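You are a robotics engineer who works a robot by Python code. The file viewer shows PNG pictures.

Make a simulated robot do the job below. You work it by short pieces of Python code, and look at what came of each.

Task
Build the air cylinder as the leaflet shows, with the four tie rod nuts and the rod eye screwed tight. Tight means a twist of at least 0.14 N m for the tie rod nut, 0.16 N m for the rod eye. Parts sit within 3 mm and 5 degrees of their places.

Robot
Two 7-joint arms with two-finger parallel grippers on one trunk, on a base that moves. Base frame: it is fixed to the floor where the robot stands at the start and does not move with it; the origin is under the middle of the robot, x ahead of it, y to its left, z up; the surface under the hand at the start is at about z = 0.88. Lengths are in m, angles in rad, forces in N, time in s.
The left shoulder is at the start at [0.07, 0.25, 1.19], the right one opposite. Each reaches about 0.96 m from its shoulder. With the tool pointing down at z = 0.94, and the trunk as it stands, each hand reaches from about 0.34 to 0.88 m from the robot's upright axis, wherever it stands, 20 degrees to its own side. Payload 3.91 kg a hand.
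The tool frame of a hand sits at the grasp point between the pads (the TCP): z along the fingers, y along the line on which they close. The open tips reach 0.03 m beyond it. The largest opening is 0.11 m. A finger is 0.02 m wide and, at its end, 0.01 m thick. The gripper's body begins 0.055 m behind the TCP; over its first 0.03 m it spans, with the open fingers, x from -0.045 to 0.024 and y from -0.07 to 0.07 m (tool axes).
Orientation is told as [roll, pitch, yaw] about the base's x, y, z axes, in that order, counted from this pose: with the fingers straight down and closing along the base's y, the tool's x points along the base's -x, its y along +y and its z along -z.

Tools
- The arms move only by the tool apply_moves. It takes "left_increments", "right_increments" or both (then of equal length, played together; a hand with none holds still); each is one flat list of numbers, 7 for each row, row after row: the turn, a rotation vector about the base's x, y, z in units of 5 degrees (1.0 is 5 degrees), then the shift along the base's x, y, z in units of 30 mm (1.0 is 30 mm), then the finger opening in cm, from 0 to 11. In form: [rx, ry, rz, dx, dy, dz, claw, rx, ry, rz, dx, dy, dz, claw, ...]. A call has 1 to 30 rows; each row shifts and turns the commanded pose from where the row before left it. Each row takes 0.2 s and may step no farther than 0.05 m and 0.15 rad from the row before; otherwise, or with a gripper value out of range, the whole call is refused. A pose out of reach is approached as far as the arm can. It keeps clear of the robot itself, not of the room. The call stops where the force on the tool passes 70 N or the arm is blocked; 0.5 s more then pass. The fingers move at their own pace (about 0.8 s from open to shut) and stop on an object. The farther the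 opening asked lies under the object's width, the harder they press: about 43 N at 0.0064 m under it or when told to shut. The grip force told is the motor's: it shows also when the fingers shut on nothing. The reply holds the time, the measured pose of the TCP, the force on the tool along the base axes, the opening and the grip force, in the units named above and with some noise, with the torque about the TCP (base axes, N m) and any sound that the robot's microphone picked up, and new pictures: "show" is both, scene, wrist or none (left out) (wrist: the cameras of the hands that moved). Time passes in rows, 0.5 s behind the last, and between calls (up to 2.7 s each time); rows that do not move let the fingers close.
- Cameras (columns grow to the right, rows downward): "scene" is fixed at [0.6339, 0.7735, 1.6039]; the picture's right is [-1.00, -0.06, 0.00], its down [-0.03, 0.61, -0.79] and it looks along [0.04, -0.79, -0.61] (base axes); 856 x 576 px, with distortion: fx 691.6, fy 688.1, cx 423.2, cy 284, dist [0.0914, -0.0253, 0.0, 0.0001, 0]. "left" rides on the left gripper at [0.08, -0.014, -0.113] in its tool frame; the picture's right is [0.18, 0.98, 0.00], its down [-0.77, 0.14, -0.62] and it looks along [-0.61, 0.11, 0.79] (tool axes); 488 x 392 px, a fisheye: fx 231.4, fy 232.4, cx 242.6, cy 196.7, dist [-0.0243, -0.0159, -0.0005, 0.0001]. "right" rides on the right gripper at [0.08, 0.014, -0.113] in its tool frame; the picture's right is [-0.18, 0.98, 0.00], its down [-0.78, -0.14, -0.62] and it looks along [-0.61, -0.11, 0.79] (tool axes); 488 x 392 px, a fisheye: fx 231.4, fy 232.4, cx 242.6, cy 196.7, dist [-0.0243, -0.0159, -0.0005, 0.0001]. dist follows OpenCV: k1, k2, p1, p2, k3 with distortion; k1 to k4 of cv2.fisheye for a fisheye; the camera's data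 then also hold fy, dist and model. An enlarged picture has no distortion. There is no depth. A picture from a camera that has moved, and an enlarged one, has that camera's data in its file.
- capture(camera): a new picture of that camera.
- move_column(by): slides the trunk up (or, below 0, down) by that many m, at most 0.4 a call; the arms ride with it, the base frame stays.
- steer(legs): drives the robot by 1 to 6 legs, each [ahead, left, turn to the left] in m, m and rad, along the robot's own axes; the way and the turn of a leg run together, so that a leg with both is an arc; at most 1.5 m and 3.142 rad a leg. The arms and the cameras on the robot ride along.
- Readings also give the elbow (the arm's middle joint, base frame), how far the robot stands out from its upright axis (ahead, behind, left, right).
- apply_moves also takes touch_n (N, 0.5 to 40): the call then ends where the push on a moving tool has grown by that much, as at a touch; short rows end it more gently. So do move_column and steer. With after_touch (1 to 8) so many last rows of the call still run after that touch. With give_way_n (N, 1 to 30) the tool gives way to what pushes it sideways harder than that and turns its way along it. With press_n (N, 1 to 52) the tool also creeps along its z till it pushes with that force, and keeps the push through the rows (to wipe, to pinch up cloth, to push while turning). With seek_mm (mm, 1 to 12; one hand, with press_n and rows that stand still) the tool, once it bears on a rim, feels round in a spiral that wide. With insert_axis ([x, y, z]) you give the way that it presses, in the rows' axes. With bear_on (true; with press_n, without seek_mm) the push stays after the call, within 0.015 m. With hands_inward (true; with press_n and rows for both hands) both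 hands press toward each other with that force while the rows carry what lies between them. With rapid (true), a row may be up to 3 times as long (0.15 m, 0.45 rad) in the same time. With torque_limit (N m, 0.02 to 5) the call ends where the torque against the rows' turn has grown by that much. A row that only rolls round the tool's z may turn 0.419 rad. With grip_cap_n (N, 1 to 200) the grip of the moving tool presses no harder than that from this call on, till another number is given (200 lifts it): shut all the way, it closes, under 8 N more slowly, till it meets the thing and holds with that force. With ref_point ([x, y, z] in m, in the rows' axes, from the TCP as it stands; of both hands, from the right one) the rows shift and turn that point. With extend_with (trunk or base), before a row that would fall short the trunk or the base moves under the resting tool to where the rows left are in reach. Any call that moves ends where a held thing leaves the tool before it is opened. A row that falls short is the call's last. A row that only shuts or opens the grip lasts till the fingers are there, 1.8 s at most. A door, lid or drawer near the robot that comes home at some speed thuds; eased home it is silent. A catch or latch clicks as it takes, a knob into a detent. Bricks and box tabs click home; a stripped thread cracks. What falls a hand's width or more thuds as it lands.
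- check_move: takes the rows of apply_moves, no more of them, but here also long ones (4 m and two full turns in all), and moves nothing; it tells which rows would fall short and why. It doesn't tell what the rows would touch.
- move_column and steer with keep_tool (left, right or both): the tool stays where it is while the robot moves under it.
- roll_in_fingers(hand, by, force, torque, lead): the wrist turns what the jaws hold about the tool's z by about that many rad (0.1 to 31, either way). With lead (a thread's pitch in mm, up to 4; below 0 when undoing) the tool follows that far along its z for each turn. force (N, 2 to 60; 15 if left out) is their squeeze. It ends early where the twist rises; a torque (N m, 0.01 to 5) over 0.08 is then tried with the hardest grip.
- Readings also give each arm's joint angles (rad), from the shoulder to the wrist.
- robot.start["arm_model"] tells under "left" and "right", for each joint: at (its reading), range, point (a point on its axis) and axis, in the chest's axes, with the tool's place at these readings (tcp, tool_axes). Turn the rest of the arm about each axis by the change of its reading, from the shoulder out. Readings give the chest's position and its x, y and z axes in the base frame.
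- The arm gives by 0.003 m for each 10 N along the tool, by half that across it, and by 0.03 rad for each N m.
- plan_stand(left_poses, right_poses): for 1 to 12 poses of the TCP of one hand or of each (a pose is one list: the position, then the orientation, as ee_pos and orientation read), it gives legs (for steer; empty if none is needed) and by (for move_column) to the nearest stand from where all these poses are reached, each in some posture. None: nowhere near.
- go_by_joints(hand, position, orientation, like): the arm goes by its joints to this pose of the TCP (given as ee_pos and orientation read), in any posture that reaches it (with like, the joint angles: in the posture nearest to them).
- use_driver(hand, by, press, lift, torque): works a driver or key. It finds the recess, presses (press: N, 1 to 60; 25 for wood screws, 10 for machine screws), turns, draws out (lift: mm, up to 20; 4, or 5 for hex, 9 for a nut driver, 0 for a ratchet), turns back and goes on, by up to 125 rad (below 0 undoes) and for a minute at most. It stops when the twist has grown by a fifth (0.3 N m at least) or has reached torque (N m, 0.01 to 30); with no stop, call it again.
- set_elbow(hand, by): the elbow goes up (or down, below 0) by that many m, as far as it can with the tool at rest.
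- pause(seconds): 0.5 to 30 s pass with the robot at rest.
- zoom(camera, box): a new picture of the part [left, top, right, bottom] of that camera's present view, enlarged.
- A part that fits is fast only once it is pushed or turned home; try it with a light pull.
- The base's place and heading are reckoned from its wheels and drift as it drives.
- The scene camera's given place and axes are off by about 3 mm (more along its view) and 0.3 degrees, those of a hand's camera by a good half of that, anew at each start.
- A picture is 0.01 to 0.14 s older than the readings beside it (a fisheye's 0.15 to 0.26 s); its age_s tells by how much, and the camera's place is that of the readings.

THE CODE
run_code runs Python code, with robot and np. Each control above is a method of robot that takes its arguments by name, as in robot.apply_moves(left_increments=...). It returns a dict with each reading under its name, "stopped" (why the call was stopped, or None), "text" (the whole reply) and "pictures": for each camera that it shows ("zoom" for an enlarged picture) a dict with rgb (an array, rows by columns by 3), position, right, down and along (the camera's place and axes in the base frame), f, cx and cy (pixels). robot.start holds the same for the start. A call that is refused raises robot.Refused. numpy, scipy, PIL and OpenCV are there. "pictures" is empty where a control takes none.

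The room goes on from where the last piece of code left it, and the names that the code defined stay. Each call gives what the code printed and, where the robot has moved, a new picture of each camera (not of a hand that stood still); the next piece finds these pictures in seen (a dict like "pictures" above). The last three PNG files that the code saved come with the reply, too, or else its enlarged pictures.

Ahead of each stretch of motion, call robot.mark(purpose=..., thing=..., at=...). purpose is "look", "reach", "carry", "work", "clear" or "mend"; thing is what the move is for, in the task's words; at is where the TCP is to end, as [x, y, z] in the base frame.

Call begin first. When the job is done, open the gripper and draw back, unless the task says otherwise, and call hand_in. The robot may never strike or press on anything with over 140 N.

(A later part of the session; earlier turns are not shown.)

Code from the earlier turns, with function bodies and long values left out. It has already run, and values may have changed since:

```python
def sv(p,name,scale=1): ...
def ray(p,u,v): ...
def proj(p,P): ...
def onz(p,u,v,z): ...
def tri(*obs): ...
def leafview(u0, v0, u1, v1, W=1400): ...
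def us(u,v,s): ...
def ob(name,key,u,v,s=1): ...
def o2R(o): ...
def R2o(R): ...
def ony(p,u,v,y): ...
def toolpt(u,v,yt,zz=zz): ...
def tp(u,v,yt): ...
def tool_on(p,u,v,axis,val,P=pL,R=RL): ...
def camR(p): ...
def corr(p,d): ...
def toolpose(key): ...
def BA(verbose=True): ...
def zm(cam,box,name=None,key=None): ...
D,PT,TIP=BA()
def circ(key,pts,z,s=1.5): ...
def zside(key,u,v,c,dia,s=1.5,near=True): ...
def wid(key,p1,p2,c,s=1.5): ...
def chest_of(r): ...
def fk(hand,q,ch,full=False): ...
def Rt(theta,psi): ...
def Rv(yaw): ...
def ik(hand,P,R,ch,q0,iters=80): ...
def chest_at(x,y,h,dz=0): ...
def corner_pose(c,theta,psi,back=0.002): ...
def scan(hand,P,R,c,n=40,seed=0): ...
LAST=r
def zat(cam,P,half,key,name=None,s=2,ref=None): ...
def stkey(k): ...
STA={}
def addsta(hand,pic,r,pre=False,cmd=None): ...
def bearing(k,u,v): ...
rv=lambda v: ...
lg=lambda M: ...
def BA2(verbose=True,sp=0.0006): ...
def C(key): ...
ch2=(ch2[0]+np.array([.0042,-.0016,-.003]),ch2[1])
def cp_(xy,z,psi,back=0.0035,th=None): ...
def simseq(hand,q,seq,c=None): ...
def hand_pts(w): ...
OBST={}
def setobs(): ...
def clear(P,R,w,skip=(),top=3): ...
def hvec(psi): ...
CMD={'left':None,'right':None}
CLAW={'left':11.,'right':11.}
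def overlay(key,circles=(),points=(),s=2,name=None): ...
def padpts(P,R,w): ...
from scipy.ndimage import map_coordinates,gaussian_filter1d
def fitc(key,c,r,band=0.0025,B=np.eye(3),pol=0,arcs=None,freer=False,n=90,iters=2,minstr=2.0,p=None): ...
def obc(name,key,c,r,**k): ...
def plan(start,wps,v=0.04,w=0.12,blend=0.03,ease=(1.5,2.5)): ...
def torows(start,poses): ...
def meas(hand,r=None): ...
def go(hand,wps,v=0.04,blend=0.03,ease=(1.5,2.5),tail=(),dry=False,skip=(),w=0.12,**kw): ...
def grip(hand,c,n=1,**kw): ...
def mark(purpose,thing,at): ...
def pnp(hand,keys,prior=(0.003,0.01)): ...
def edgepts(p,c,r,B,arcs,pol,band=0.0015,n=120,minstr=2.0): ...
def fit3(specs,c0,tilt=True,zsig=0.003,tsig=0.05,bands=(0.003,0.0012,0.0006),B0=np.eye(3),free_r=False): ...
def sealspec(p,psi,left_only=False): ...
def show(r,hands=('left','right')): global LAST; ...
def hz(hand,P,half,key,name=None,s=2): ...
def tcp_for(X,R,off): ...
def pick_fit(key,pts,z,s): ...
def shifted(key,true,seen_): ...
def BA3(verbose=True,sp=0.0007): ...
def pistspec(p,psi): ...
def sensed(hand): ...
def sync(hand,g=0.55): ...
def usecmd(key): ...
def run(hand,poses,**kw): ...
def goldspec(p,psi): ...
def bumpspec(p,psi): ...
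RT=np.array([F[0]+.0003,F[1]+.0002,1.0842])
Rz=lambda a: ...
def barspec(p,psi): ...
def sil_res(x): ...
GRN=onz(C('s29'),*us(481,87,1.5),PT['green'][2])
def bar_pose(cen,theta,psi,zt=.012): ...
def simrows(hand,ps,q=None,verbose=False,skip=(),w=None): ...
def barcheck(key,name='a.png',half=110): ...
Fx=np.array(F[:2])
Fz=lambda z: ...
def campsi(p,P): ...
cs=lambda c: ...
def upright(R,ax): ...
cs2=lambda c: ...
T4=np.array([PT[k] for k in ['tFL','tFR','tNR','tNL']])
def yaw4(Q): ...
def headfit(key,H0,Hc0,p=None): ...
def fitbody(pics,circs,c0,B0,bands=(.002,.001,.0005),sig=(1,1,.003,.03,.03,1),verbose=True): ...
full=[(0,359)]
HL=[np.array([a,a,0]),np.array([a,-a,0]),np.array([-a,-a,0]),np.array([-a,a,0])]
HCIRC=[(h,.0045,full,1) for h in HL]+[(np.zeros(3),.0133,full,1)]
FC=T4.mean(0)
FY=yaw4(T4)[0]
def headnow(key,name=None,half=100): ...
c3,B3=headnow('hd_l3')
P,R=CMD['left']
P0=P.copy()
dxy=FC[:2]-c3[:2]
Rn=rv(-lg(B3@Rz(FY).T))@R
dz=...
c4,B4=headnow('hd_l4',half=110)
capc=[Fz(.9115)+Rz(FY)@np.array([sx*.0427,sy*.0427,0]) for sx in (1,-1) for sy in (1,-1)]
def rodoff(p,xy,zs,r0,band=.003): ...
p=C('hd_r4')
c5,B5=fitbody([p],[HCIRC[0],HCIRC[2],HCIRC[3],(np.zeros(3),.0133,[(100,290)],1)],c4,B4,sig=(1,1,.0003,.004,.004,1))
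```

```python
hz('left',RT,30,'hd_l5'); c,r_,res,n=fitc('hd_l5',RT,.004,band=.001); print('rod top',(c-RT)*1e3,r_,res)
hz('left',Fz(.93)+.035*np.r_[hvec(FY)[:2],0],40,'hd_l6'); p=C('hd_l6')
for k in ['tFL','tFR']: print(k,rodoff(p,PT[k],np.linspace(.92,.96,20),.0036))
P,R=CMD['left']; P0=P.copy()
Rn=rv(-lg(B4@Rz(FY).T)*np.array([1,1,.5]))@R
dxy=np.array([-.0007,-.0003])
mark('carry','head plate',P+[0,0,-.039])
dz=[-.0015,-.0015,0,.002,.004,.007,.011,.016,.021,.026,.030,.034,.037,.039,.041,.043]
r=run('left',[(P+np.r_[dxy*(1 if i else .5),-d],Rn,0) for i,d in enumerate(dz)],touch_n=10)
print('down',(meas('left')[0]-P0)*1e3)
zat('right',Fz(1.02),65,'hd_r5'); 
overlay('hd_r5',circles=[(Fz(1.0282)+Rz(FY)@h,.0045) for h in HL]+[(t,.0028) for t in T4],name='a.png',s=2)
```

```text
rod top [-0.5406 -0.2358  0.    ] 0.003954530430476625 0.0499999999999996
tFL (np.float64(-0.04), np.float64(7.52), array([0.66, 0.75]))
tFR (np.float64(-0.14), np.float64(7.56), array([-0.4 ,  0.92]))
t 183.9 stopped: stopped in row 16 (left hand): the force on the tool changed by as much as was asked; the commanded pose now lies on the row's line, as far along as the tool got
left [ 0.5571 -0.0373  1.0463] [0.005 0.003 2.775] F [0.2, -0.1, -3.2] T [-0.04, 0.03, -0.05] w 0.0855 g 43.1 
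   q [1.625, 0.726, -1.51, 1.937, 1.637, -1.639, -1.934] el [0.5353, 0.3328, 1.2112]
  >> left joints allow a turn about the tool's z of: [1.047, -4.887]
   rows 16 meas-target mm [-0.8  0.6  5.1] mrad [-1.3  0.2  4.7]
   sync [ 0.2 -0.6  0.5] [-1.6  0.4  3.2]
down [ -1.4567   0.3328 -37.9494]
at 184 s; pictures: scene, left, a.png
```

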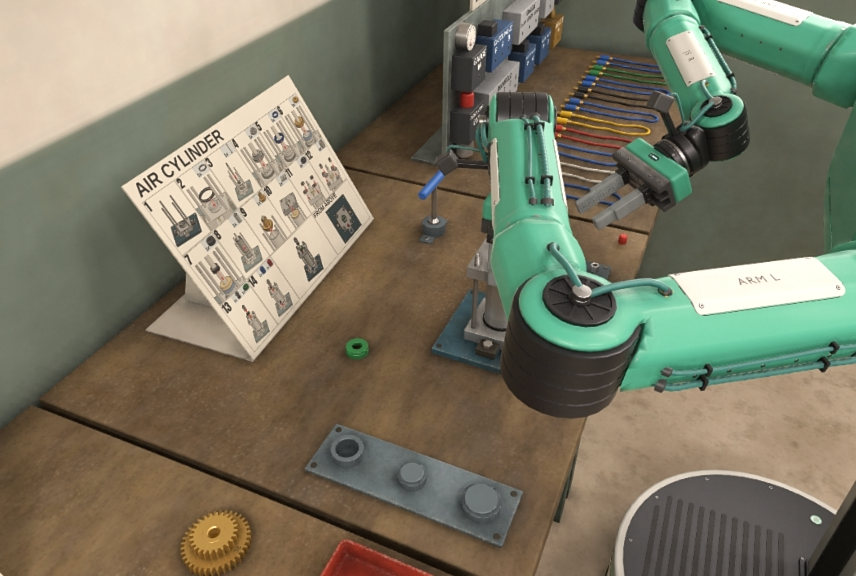

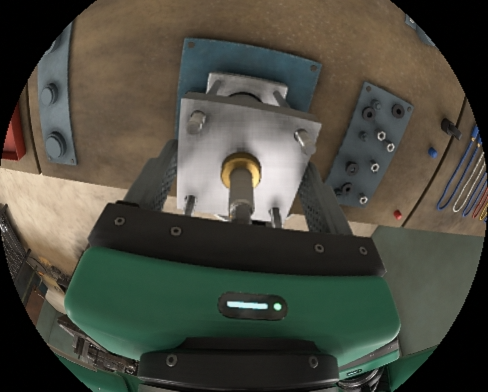

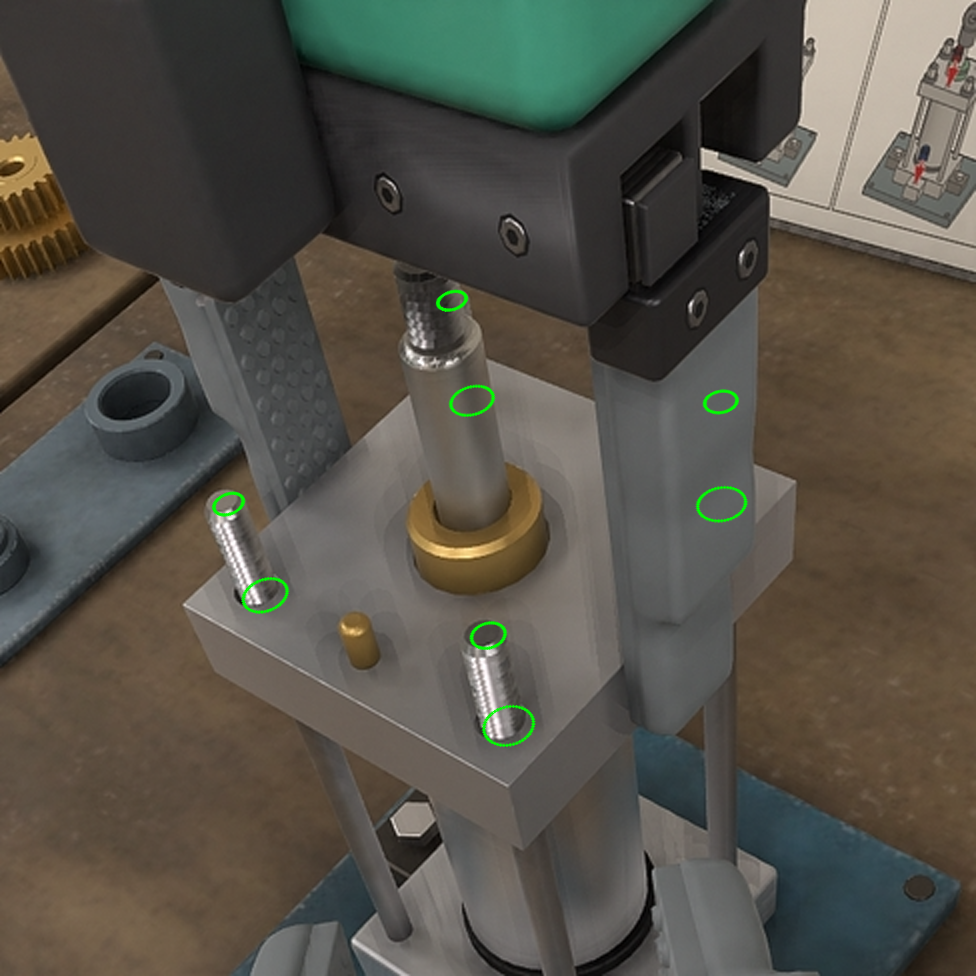

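```python
OBST['headon']=(Fx[0],Fx[1],.058,1.0287); OBST['hpin']=(*(Fx+.034*hvec(FY+180)[:2]),.003,1.037)
ch2=(np.array(LAST['chest position']),np.array(LAST['chest axes'])) if 'chest position' in LAST else ch2
print(ch2[0])
qR=np.array(LAST['right_joint angles'])
for psi in [-20,25,70,115]:
    print('psi',psi); R=Rt(0,psi)
    seq=[('abv',(np.array([.45,-.19,.99]),R)),('w1',(np.array([.413,-.179,.917]),R)),('up',(np.array([.48,-.1,1.10]),R)),('tFL',(np.r_[PT['tFL'][:2],1.09],R)),('tNR',(np.r_[PT['tNR'][:2],1.09],R)),('tNRlow',(np.r_[PT['tNR'][:2],1.06],R)),('w4',(np.array([.538,-.255,.917]),R)),('n1',(np.array([.391,-.207,.92]),R)),('eyeup',(Fz(1.16),R))]
    simseq('right',qR,seq)
```

```text
[ 0.0047 -0.0019  1.191 ]
psi -20
abv      [ 1.7   0.39 -1.74  1.91  1.64 -1.41 -1.64] [ 0.28 -0.52  1.24] min|j6| 1.20 maxstep 0.10 err 0.0000
w1       [ 1.6   0.38 -1.84  2.    1.49 -1.33 -1.53] [ 0.29 -0.51  1.2 ] min|j6| 1.33 maxstep 0.05 err 0.0000
up       [ 1.83  0.16 -1.6   1.71  1.82 -1.55 -1.61] [ 0.32 -0.44  1.29] min|j6| 1.35 maxstep 0.05 err 0.0000
tFL      [ 1.78 -0.18 -1.62  1.13  1.8  -1.58 -1.85] [ 0.37 -0.31  1.27] min|j6| 1.55 maxstep 0.14 err 0.0000
tNR      [ 1.81  0.02 -1.61  1.53  1.81 -1.55 -1.65] [ 0.35 -0.38  1.28] min|j6| 1.55 maxstep 0.11 err 0.0000
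tNRlow   [ 1.77  0.02 -1.64  1.55  1.77 -1.51 -1.64] [ 0.35 -0.39  1.27] min|j6| 1.51 maxstep 0.02 err 0.0000
w4       [ 1.59  0.38 -1.81  1.6   1.58 -1.34 -1.94] [ 0.29 -0.51  1.19] min|j6| 1.34 maxstep 0.05 err 0.0000
n1       [ 1.61  0.47 -1.85  2.08  1.48 -1.33 -1.54] [ 0.26 -0.54  1.2 ] min|j6| 1.32 maxstep 0.09 err 0.0000
eyeup    [ 1.88 -0.08 -1.55  1.28  1.87 -1.65 -1.77] [ 0.35 -0.34  1.31] min|j6| 1.35 maxstep 0.10 err 0.0000
psi 25
abv      [ 1.87  0.34 -1.94  1.91  1.76 -1.24 -2.45] [ 0.28 -0.5   1.3 ] min|j6| 1.00 maxstep 0.13 err 0.0000
w1       [ 1.78  0.32 -2.03  2.    1.6  -1.13 -2.31] [ 0.29 -0.49  1.26] min|j6| 1.13 maxstep 0.06 err 0.0000
up       [ 1.98  0.14 -1.77  1.71  1.96 -1.39 -2.45] [ 0.31 -0.42  1.35] min|j6| 1.16 maxstep 0.05 err 0.0000
tFL      [ 1.89 -0.19 -1.77  1.13  1.97 -1.47 -2.67] [ 0.36 -0.3   1.31] min|j6| 1.40 maxstep 0.14 err 0.0000
tNR      [ 1.95  0.   -1.77  1.53  1.96 -1.4  -2.48] [ 0.33 -0.37  1.33] min|j6| 1.40 maxstep 0.11 err 0.0000
tNRlow   [ 1.91 -0.   -1.8   1.55  1.93 -1.36 -2.47] [ 0.34 -0.37  1.32] min|j6| 1.36 maxstep 0.02 err 0.0000
w4       [ 1.73  0.33 -2.01  1.6   1.72 -1.19 -2.74] [ 0.29 -0.5   1.24] min|j6| 1.19 maxstep 0.04 err 0.0000
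n1       [ 1.8   0.4  -2.05  2.08  1.57 -1.13 -2.31] [ 0.27 -0.52  1.27] min|j6| 1.13 maxstep 0.09 err 0.0000
eyeup    [ 2.   -0.09 -1.71  1.28  2.03 -1.53 -2.61] [ 0.34 -0.33  1.35] min|j6| 1.15 maxstep 0.10 err 0.0000
psi 70
abv      [ 1.6   0.53 -1.62  1.98  1.5  -1.55 -3.  ] [ 0.24 -0.54  1.29] min|j6| 0.73 maxstep 0.51 err 0.1076
w1       [ 1.7   0.43 -1.92  2.02  1.47 -1.27 -3.  ] [ 0.28 -0.48  1.33] min|j6| 1.27 maxstep 0.15 err 0.0764
up       [ 1.68  0.25 -1.45  1.74  1.74 -1.68 -3.  ] [ 0.33 -0.45  1.14] min|j6| 1.19 maxstep 0.15 err 0.0726
tFL      [ 1.62  0.08 -1.45  1.28  1.68 -1.69 -3.  ] [ 0.35 -0.39  1.14] min|j6| 1.67 maxstep 0.10 err 0.1974
tNR      [ 1.64  0.16 -1.45  1.57  1.71 -1.68 -3.  ] [ 0.34 -0.41  1.13] min|j6| 1.68 maxstep 0.08 err 0.1769
tNRlow   [ 1.58  0.14 -1.45  1.59  1.64 -1.69 -3.  ] [ 0.34 -0.41  1.11] min|j6| 1.68 maxstep 0.04 err 0.1086
w4       [ 2.05  0.29 -2.38  1.81  1.58 -0.84 -3.  ] [ 0.26 -0.53  1.27] min|j6| 0.84 maxstep 0.61 err 0.2366
n1       [ 2.08  0.28 -2.36  2.11  1.66 -0.85 -3.  ] [ 0.25 -0.54  1.28] min|j6| 0.85 maxstep 0.05 err 0.1406
eyeup    [ 1.55  0.01 -1.14  1.38  1.54 -1.95 -3.  ] [ 0.34 -0.41  1.27] min|j6| 1.08 maxstep 0.56 err 0.1265
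psi 115
abv      [ 2.4  -0.09 -2.57  1.91 -0.57  0.62 -1.39] [ 0.26 -0.31  1.47] min|j6| 0.01 maxstep 1.80 err 0.0474
w1       [ 2.26 -0.12 -2.57  2.   -0.89  0.48 -1.06] [ 0.29 -0.32  1.43] min|j6| 0.48 maxstep 0.13 err 0.0000
up       [ 2.41 -0.06 -2.24  1.71 -0.64  0.99 -1.21] [ 0.25 -0.32  1.48] min|j6| 0.55 maxstep 0.07 err 0.0000
tFL      [ 2.18 -0.33 -2.23  1.13 -0.61  1.21 -1.32] [ 0.32 -0.24  1.4 ] min|j6| 1.03 maxstep 0.14 err 0.0000
tNR      [ 2.33 -0.17 -2.22  1.53 -0.62  1.04 -1.21] [ 0.28 -0.28  1.45] min|j6| 1.04 maxstep 0.11 err 0.0000
tNRlow   [ 2.3  -0.19 -2.25  1.55 -0.64  0.99 -1.2 ] [ 0.29 -0.28  1.44] min|j6| 0.99 maxstep 0.03 err 0.0000
w4       [ 2.07  0.05 -2.54  1.6  -0.85  0.76 -1.4 ] [ 0.31 -0.39  1.37] min|j6| 0.76 maxstep 0.04 err 0.0000
n1       [ 2.25 -0.01 -2.57  2.08 -1.07  0.5  -0.96] [ 0.28 -0.36  1.43] min|j6| 0.50 maxstep 0.09 err 0.0000
eyeup    [ 2.29 -0.19 -2.11  1.28 -0.65  1.28 -1.25] [ 0.29 -0.28  1.44] min|j6| 0.57 maxstep 0.10 err 0.0000
at 184 s; pictures: none, as the robot has not moved
```

```python
def run2(pl,pr,**kw):
    n=max(len(pl),len(pr)); pl=pl+[pl[-1]]*(n-len(pl)); pr=pr+[pr[-1]]*(n-len(pr)); assert n<=30
    r=robot.apply_moves(left_increments=torows(CMD['left'],pl),right_increments=torows(CMD['right'],pr),**kw)
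    for h,p in (('left',pl),('right',pr)):
        CLAW[h]=p[-1][2]; CMD[h]=p[-1][:2] if r['stopped'] is None else meas(h,r)
    show(r)
    for h in ('left','right'): print('   sync',h,*sync(h))
    return r
P,R=CMD['left']
wl=[(P+[0,0,.03],R,9.6,.02),(P+[0,0,.085],R,9.6,.03),(np.array([.69,-.005,1.10]),Rt(0,-8),7,.04),(np.r_[GRN[:2],1.01],Rt(0,0),5.4,.04),(np.r_[GRN[:2],.975],Rt(0,0),5.4,.025)]
pl=[(P,R,9.6)]+plan((P,R,9.6),wl,blend=.025,ease=(1.5,2.5))
simrows('left',pl[4:])
P,R=CMD['right']; W2=np.array(PT['pegW']); print(W2)
wr=[(np.array([.435,-.15,1.04]),Rt(28,0),3.7,.03),(np.r_[W2[:2],.985],Rt(0,-20),3.4,.03),(np.r_[W2[:2],.96],Rt(0,-20),3.4,.02)]
pr=[(P,R,3.7)]*3+plan((P,R,3.7),wr,blend=.025,w=.11)
simrows('right',pr)
mark('reach','washer',np.r_[W2[:2],.925])
r=run2(pl,pr)
hz('right',W2,100,'tr_r1','a.png')
zat('scene',np.array([.47,-.215,.89]),48,'tr_s1','b.png',1.5)
zat('scene',Fz(1.04),45,'hd_s1','c.png',1.5)
```

```text
rows 10 max err 0.0002 max step 0.12 min|j6| 1.54 arm (133, 'tFL', 9) hand ((29.6, 'tips', 'rod'), 1) end [ 1.53  0.64 -1.56  1.23  1.54 -1.54 -2.18] [0.54 0.3  1.18]
[ 0.4552 -0.1796  0.8993]
rows 18 max err 0.0002 max step 0.13 min|j6| 1.18 arm (113, 'tNR', 17) hand ((29.5, 'tips', 'n2'), 17) end [ 1.65  0.35 -1.77  1.88  1.59 -1.39 -1.63] [ 0.29 -0.51  1.22]
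t 188.4 stopped: None
left [0.7723 0.011  0.9727] [-0.006 -0.006  3.14 ] F [-0.2, 0.2, -1.0] T [0.0, -0.02, -0.01] w 0.0537 g 0.0 
   q [1.532, 0.646, -1.569, 1.253, 1.546, -1.546, -2.176] el [0.5429, 0.303, 1.1787]
right [ 0.4571 -0.178   0.9601] [ 0.002 -0.007  2.792] F [0.3, -0.6, -0.8] T [0.03, -0.03, 0.02] w 0.0341 g 0.0 
   q [1.651, 0.353, -1.761, 1.89, 1.593, -1.395, -1.625] el [0.2925, -0.5047, 1.2186]
  >> left joints allow a turn about the tool's z of: [0.698, -5.061] | right joints allow a turn about the tool's z of: [5.061, -1.222]
   sync left [ 0.6  2.2 -2. ] [ 7.4  6.6 -1.6]
   sync right [2.6 1.6 0.3] [-0.8  5.4  0.2]
at 188 s; pictures: scene, right, left, a.png, b.png, c.png
```

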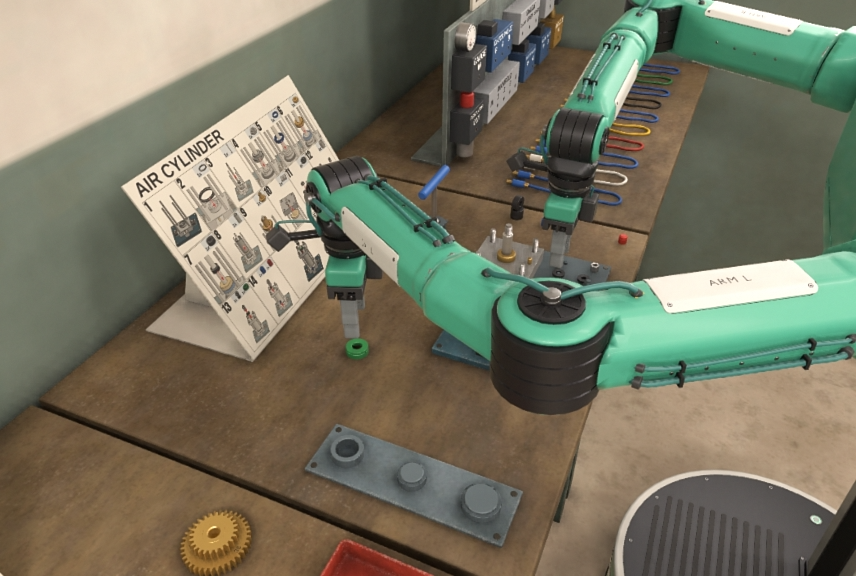

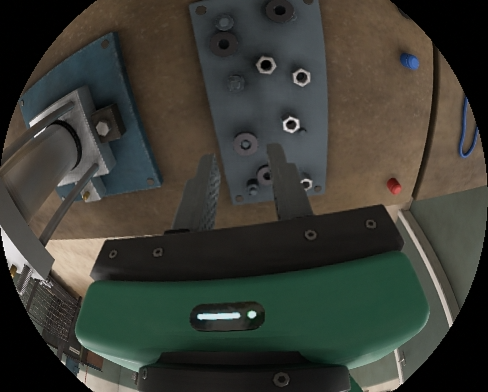

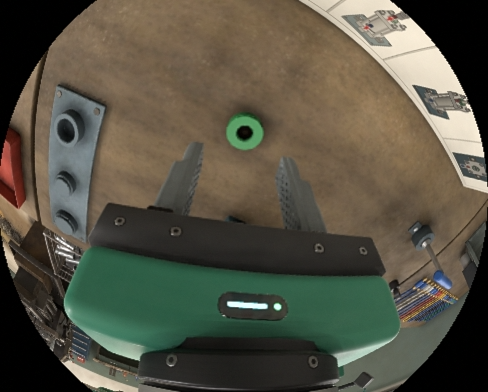

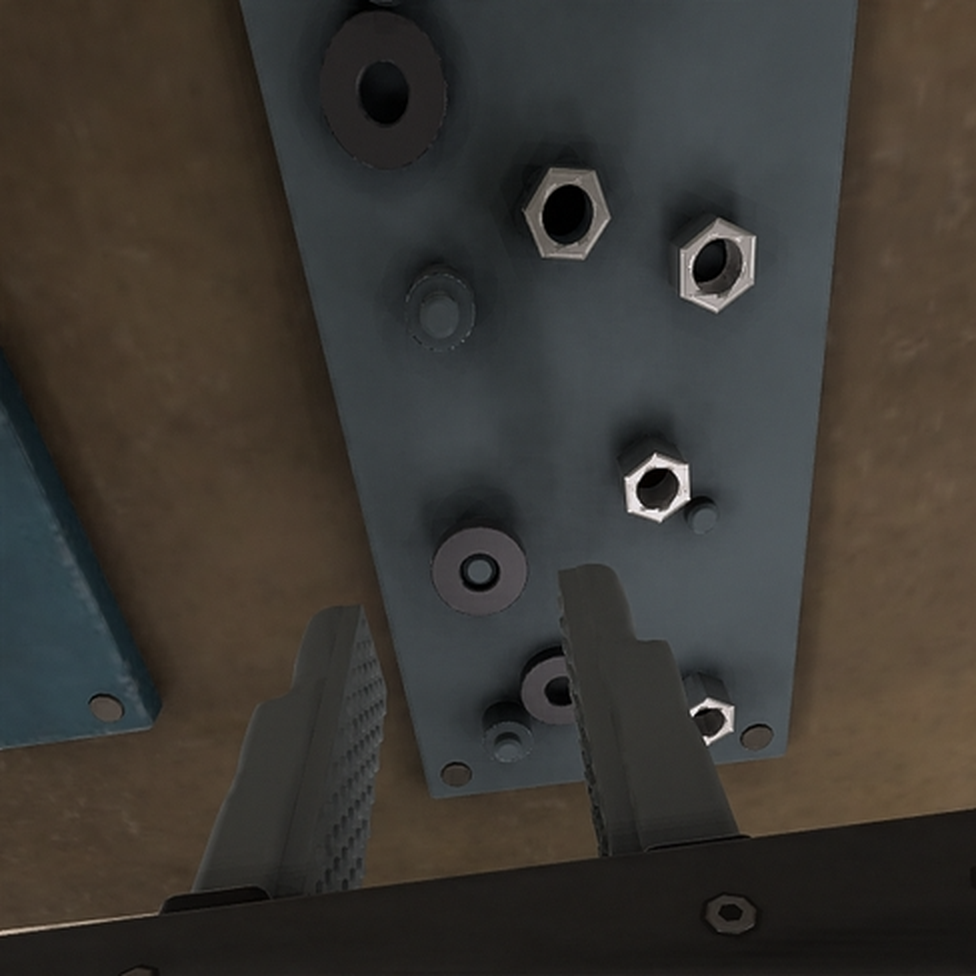

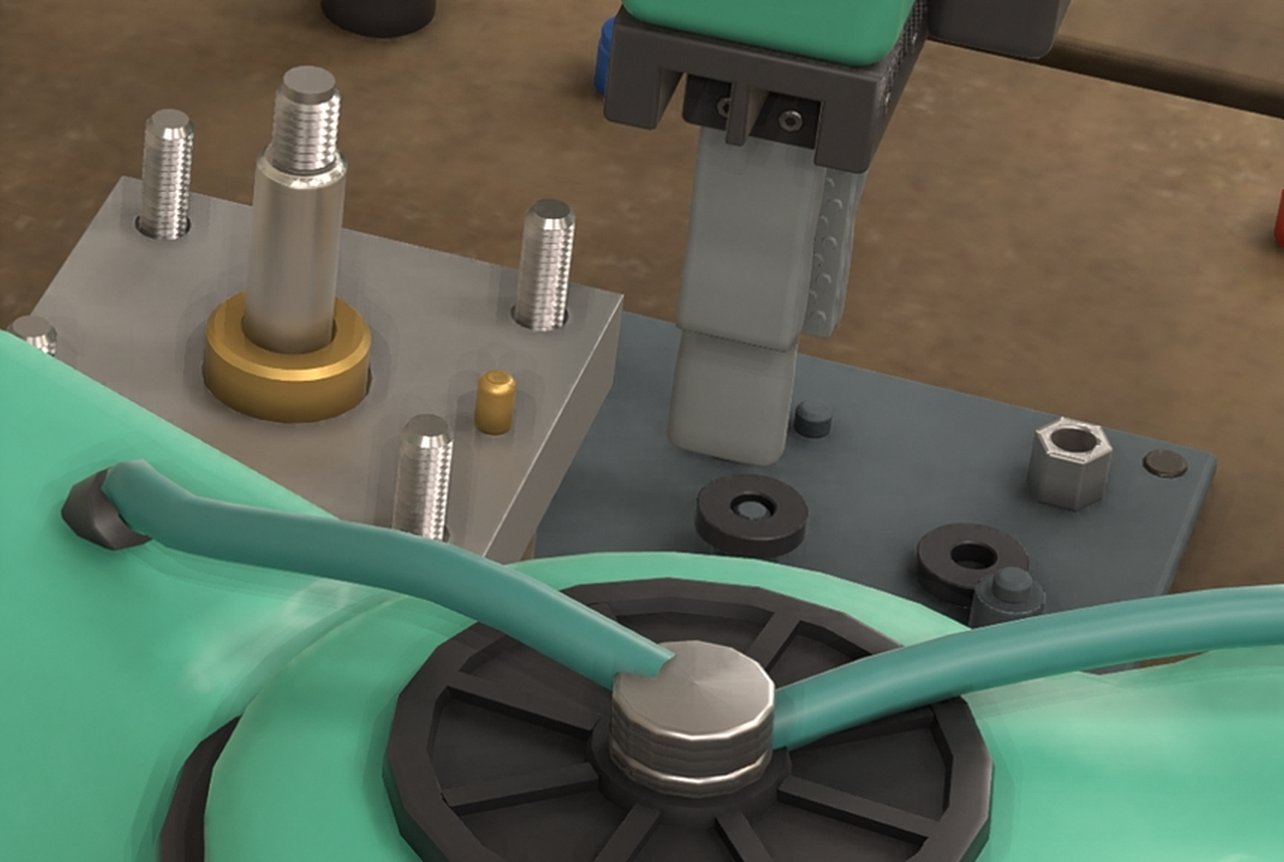

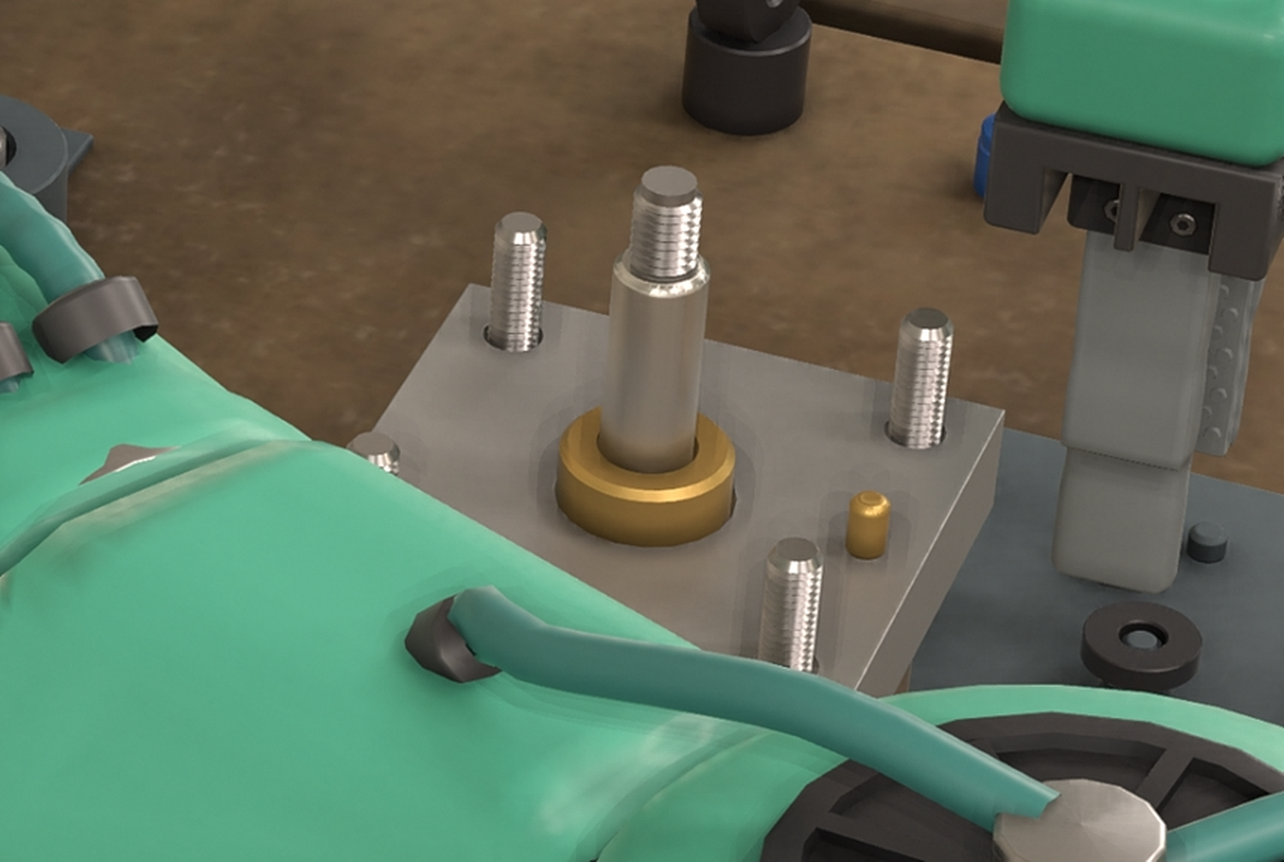

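```python
hz('right',W2,28,'w2_r'); zat('scene',W2,12,'w2_s')
W0=np.r_[W2[:2],.8995]
for k in ['w2_r','w2_s']:
    for r0 in (.0098,.0042):
        c,r_,res,n=fitc(k,W0,r0,band=.0018,arcs=[(0,359)] if k=='w2_r' or r0<.005 else [(190,340)]); print(k,r0,np.round((c-W0)*1e3,2),round(r_*1e3,2),round(res,3),n)
overlay('w2_r',circles=[(W0,.0098),(W0,.0042)],name='a.png',s=1.6); overlay('w2_s',circles=[(W0,.0098),(W0,.0042),(W0-[0,0,.005],.0098)],name='b.png',s=1.2)
hz('right',np.array([.53,-.235,.89]),50,'w34_r','c.png',2)
```

```text
w2_r 0.0098 [-1.85 -0.33  0.  ] 10.07 0.017 89
w2_r 0.0042 [-1.88 -0.35  0.  ] 4.45 0.055 89
w2_s 0.0098 [-0.2  -0.95  0.  ] 10.33 0.05 37
w2_s 0.0042 [-0.23 -0.62  0.  ] 4.14 0.05 89
at 188 s; pictures: a.png, b.png, c.png
```

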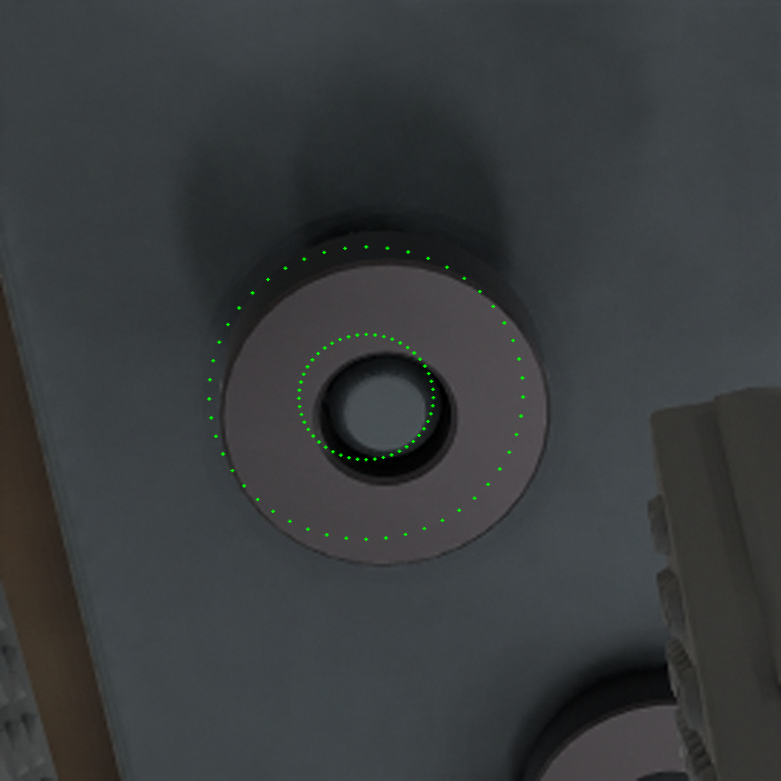

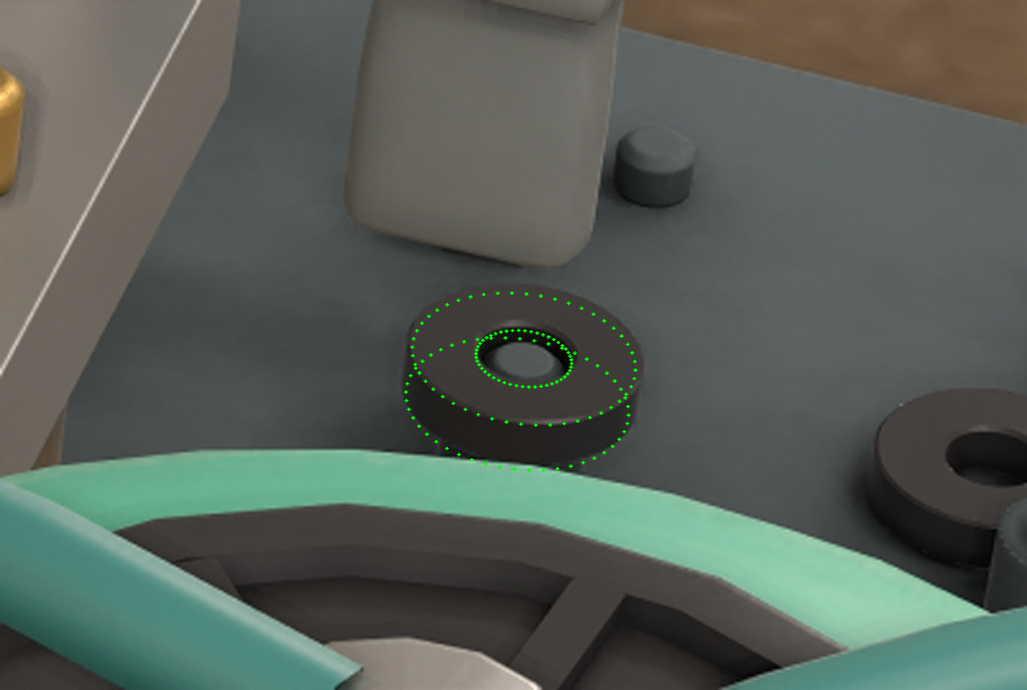

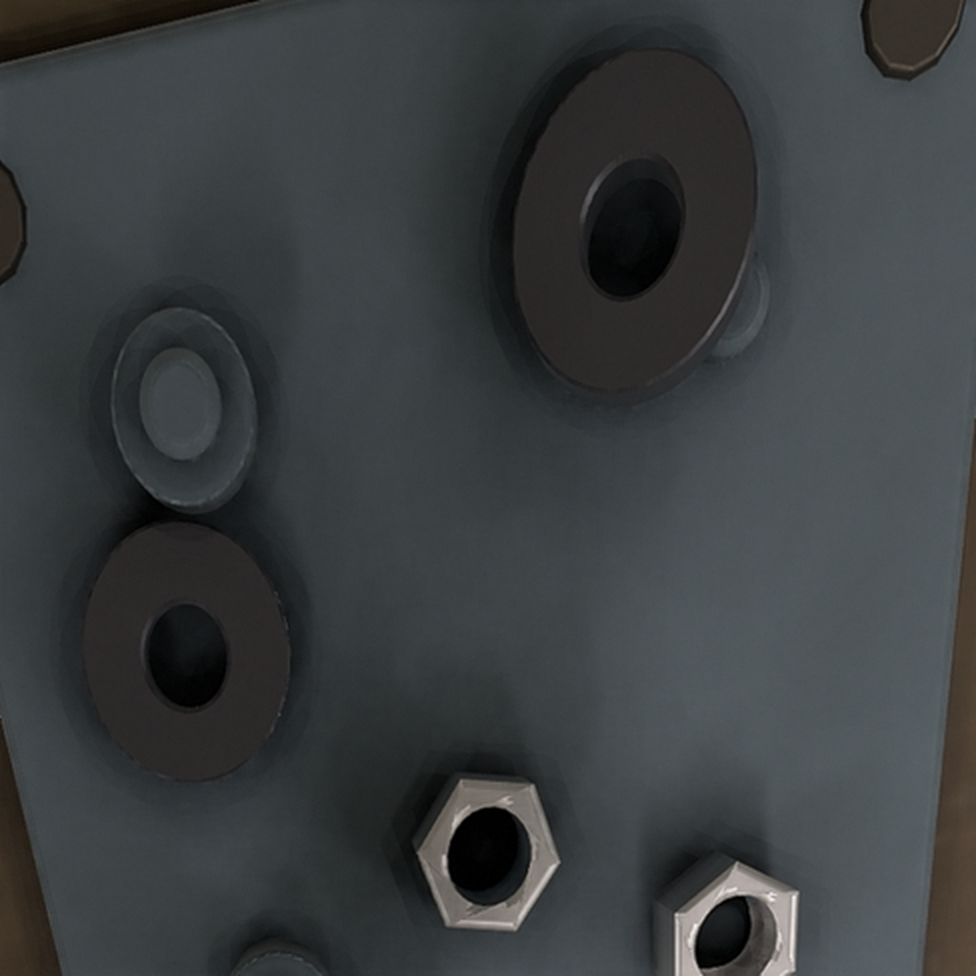

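```python
W0=np.r_[W2[:2],.900]
c,r_,res,n=fitc('w2_r',W0-[.0016,0.0003,0],.0101,band=.001); print(c,r_)
R=Rt(0,-20); G=np.r_[c[:2],.9242]
mark('reach','washer',G)
ps=plan((*CMD['right'],3.4),[(G+[0,0,.015],R,3.2,.014),(G,R,3.0,.008)],ease=(1,2.5))+[(G,R,0),(G,R,0)]
r=run('right',ps,grip_cap_n=200)
WC=[(np.zeros(3),.0101,full,0),(np.zeros(3),.00445,full,0)]
hz('right',c,40,'w2_r2'); overlay('w2_r2',circles=[(c,.0101),(c,.00445)],points=padpts(*CMD['right'],r['right_grip_width']),name='a.png',s=2)
```

```text
[ 0.4535 -0.18    0.9   ] 0.010038066762244457
t 190.6 stopped: None
right [ 0.4549 -0.1812  0.9256] [0.001 0.    2.793] F [0.8, 2.4, 0.6] T [0.04, 0.01, 0.04] w 0.0198 g 43.1 
   q [1.597, 0.356, -1.798, 1.892, 1.52, -1.356, -1.614] el [0.2905, -0.5059, 1.1963]
  >> right joints allow a turn about the tool's z of: [4.538, -1.222]
   rows 8 meas-target mm [ 1.4 -1.2  1.4] mrad [-0.9  0.3  0.5]
   sync [ 1.5 -0.7  0.2] [-1.9  0.6  0.2]
at 191 s; pictures: scene, right, a.png
```

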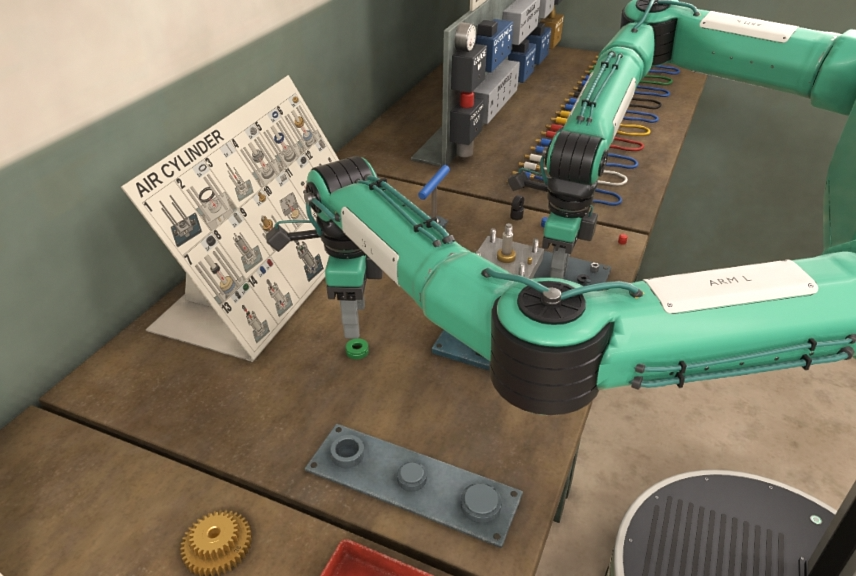

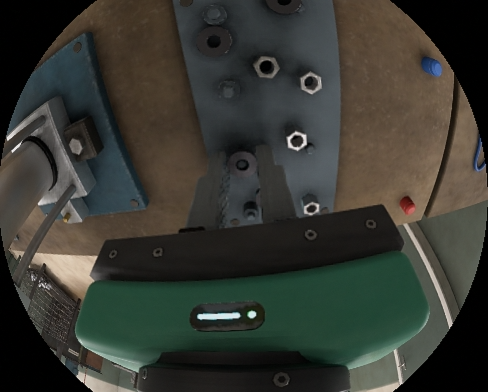

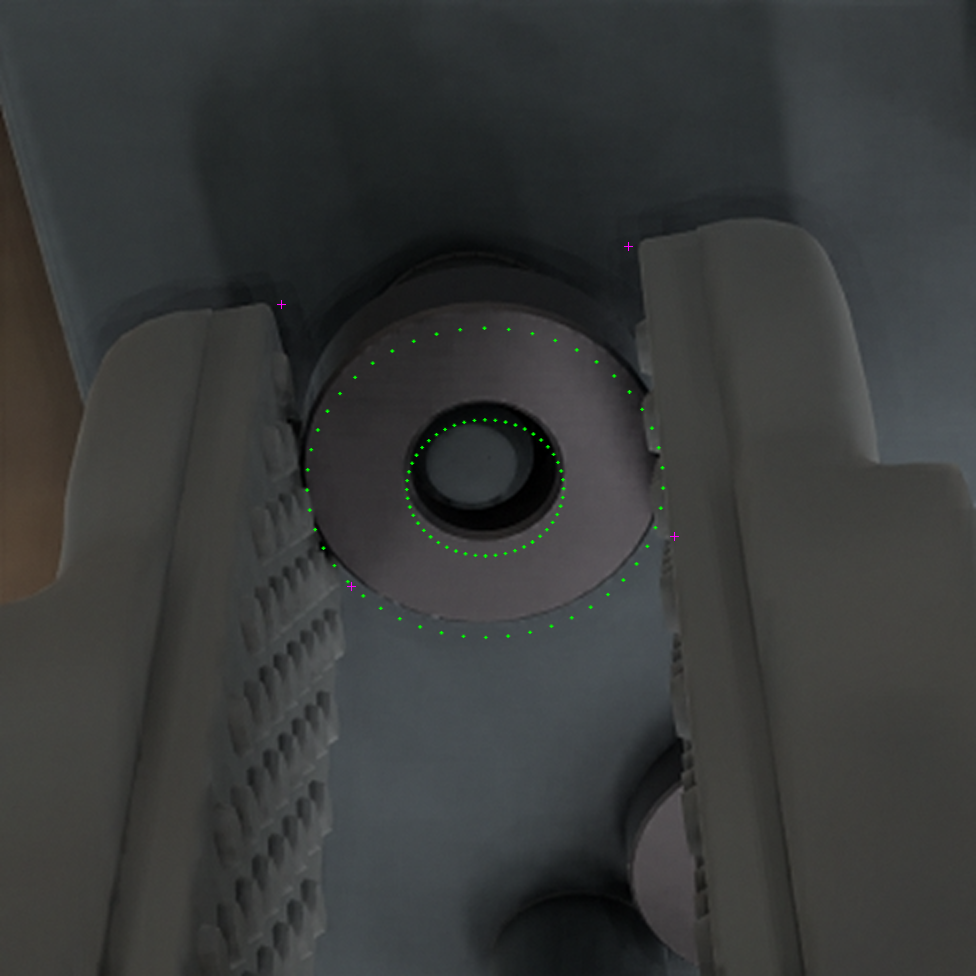

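```python
c2,r_,res,n=fitc('w2_r2',c+[.0012,-.0004,0],.00445,band=.001); print(c2,r_,res)
Pt,Rt_=STA[stkey('w2_r2')]['tool']; offW=Rt_.T@(c2-Pt); axW=Rt_.T@np.array([0,0,1.]); print(offW*1e3)
TZ=1.0488; HT=1.0287; WT=.005
def hoverpose(k,psi,off,ax,h,gap=.003):
    R=upright(Rt(0,psi),ax); return tcp_for(np.r_[PT[k][:2],TZ+gap+h],R,off),R
Ph,Rh=hoverpose('tFL',-20,offW,axW,WT)
P,R=CMD['right']
wps=[(P+[0,0,.04],R,0,.02),(np.array([.49,-.14,1.11]),R,0,.035),(np.r_[Ph[:2]-[.02,.02],1.132],Rh,0,.035),(np.r_[Ph[:2],1.12],Rh,0,.02),(Ph,Rh,0,.012)]
ps=plan((P,R,0),wps,blend=.025,ease=(1.5,3)); simrows('right',ps[2:],w=.02)
mark('carry','washer',Ph-[0,0,.022])
r=run('right',ps)
hz('right',Fz(1.04)+[.02,0,0],100,'wa_r3')
TL=[Rz(FY).T@(t-np.r_[FC[:2],0]) for t in T4]
P,R=CMD['right']; cw=P+R@offW
overlay('wa_r3',circles=[(t,.0028) for t in T4]+[(np.r_[t[:2],HT],.0045) for t in T4]+[(RT,.004),(Fz(1.038),.0117),(cw,.00445)],name='a.png',s=2)
zat('scene',PT['tFL']+[0,0,.005],14,'wa_s3'); overlay('wa_s3',circles=[(PT['tFL'],.0028),(cw,.0101),(cw-[0,0,WT],.0101)],points=padpts(P,R,r['right_grip_width']),name='b.png',s=1.3)
```

```text
[ 0.4545 -0.1805  0.9   ] 0.004501746369098563 0.04999999999999915
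[ 0.1538  0.0072 24.329 ]
rows 15 max err 0.0001 max step 0.13 min|j6| 1.41 arm (120, 'tNR', 0) hand ((-954.5, 'tips', 'table'), 0) end [ 1.77 -0.18 -1.63  1.13  1.79 -1.57 -1.85] [ 0.37 -0.31  1.27]
t 194.6 stopped: None
right [ 0.6008 -0.0204  1.0806] [0.003 0.    2.793] F [-0.4, 0.4, 0.1] T [0.0, 0.04, 0.0] w 0.0198 g 43.5 
   q [1.777, -0.171, -1.627, 1.157, 1.789, -1.569, -1.831] el [0.3651, -0.3115, 1.2704]
  >> right joints allow a turn about the tool's z of: [5.061, -1.047]
   rows 17 meas-target mm [ 0.9 -0.5 -0.5] mrad [-1.8  0.7  0.5]
   sync [ 1.2  0.4 -0.3] [-1.8  0.5 -0.3]
at 195 s; pictures: scene, right, a.png, b.png
```

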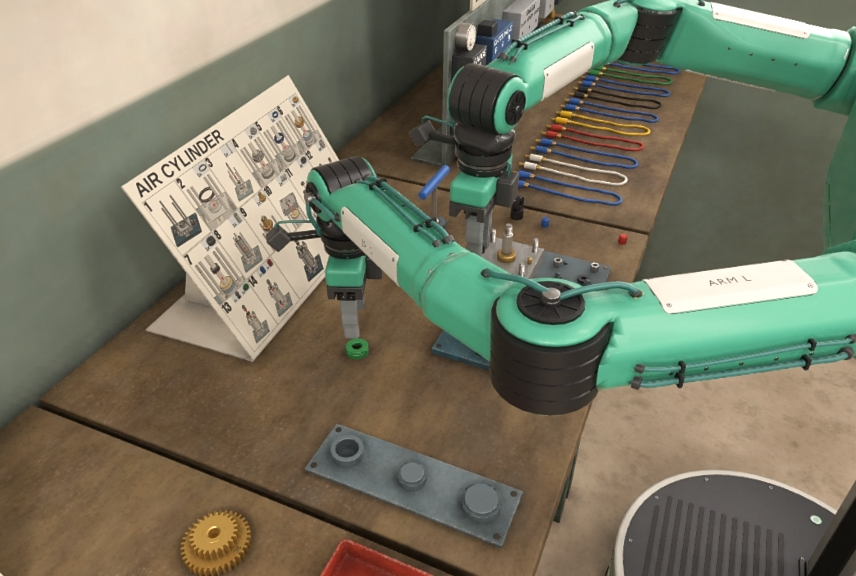

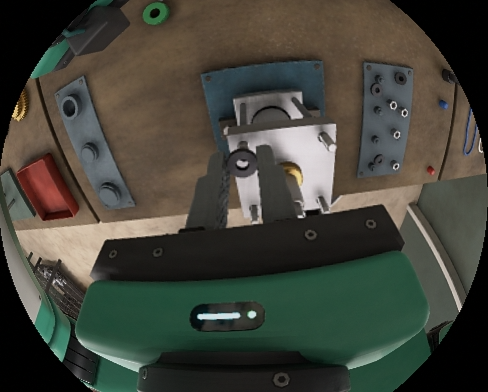

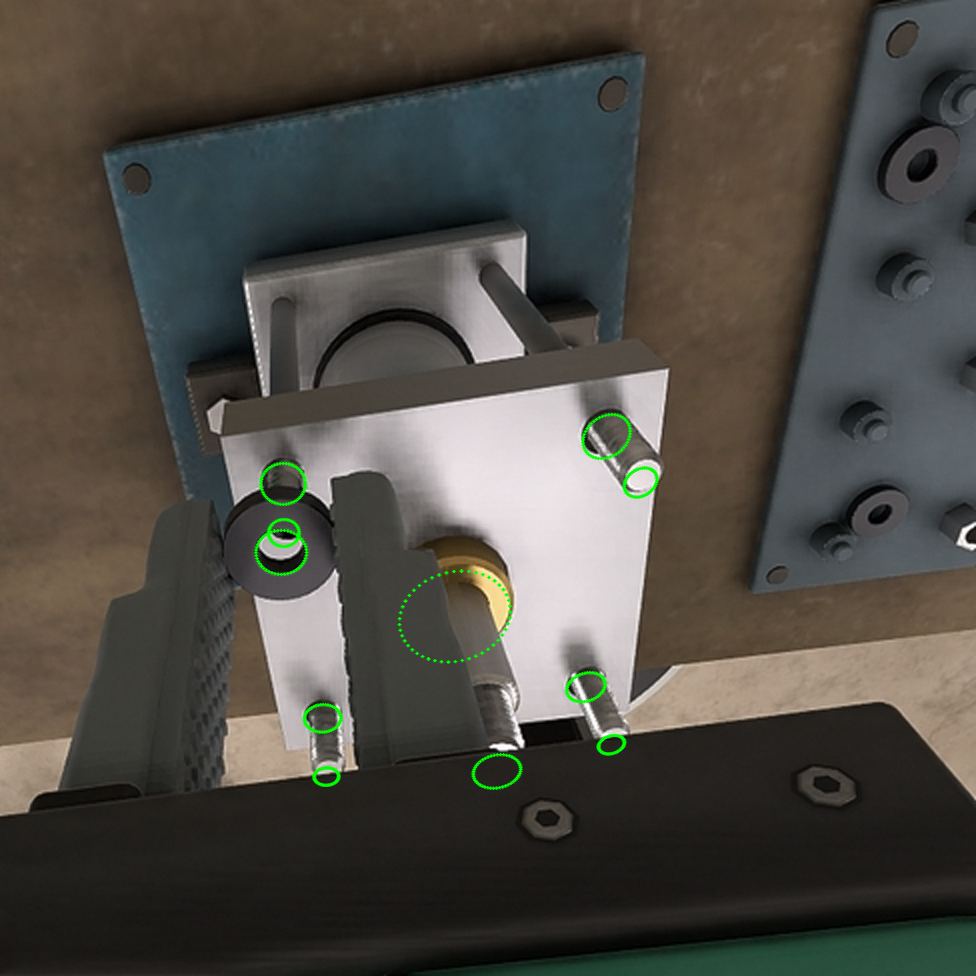

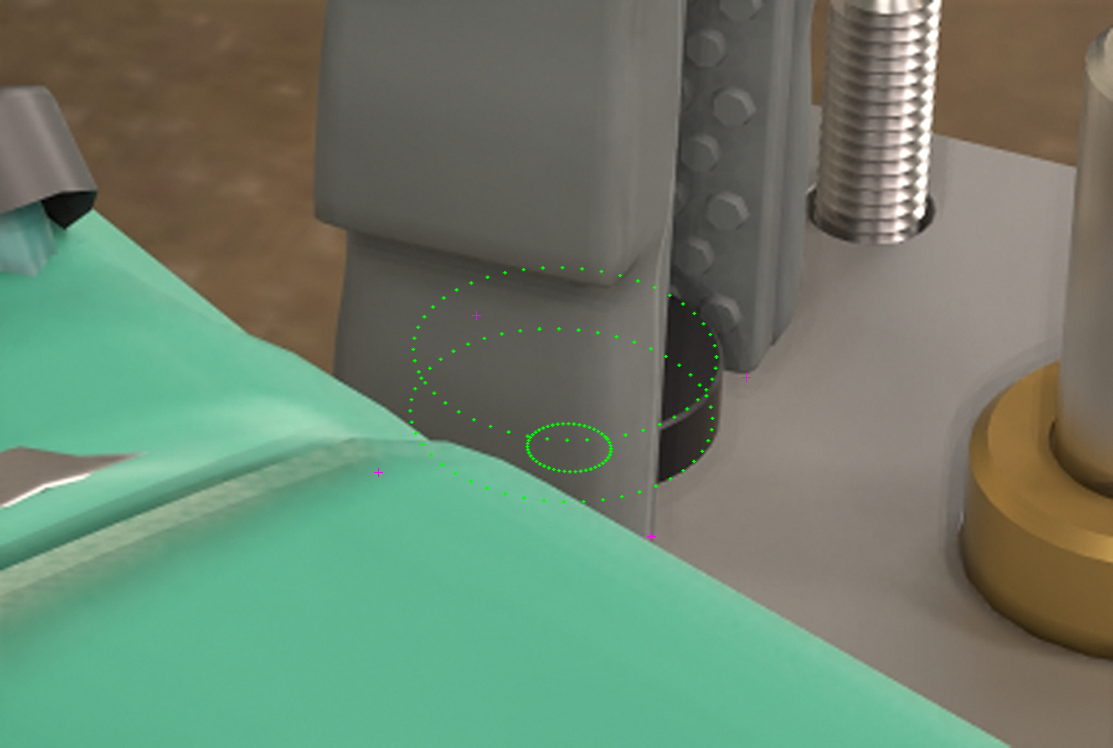

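```python
TZ=0.030; TTZ=1.0488
def hoverpose(k,psi,off,ax,h,gap=.003):
    R=upright(Rt(0,psi),ax); return tcp_for(np.r_[PT[k][:2],TTZ+gap+h],R,off),R
hz('right',PT['tFR']-[0,0,.008],18,'wa_r4'); hz('right',PT['tFL']-[0,0,.004],22,'wa_r5')
overlay('wa_r4',circles=[(PT['tFR'],.0028),(np.r_[PT['tFR'][:2],HT],.0045)],name='a.png',s=1.6)
overlay('wa_r5',circles=[(PT['tFL'],.0028),(np.r_[PT['tFL'][:2],HT],.0045),(cw,.00445),(cw,.0101)],name='b.png',s=1.6)
print(fitc('wa_r4',PT['tFR'],.0028,band=.0012)[0]-PT['tFR'],fitc('wa_r4',PT['tFR'],.0028,band=.0012)[1:])
print(rodoff(C('wa_r4'),PT['tFR'],np.linspace(1.034,1.046,20),.0038), rodoff(C('wa_r5'),PT['tFL'],np.linspace(1.029,1.033,10),.0038))
print(rodoff(C('wa_r3'),PT['tFL'],np.linspace(.92,.96,20),.0036),rodoff(C('wa_r3'),PT['tFR'],np.linspace(.92,.96,20),.0036))
print(fitc('wa_r5',cw,.00445,band=.001)[0]-cw, cw-PT['tFL'])
```

```text
[ 0.001  -0.0009  0.    ] (np.float64(0.0029273947463069354), 0.026998083406635304, 90)
(np.float64(-1.12), np.float64(7.84), array([-0.23,  0.97])) (np.float64(0.02), np.float64(8.04), array([0.49, 0.87]))
(np.float64(-0.68), np.float64(7.52), array([0.49, 0.87])) (np.float64(-1.04), np.float64(7.52), array([-0.23,  0.97]))
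[-0.0001  0.      0.    ] [0.0007 0.0002 0.0078]
at 195 s; pictures: a.png, b.png
```

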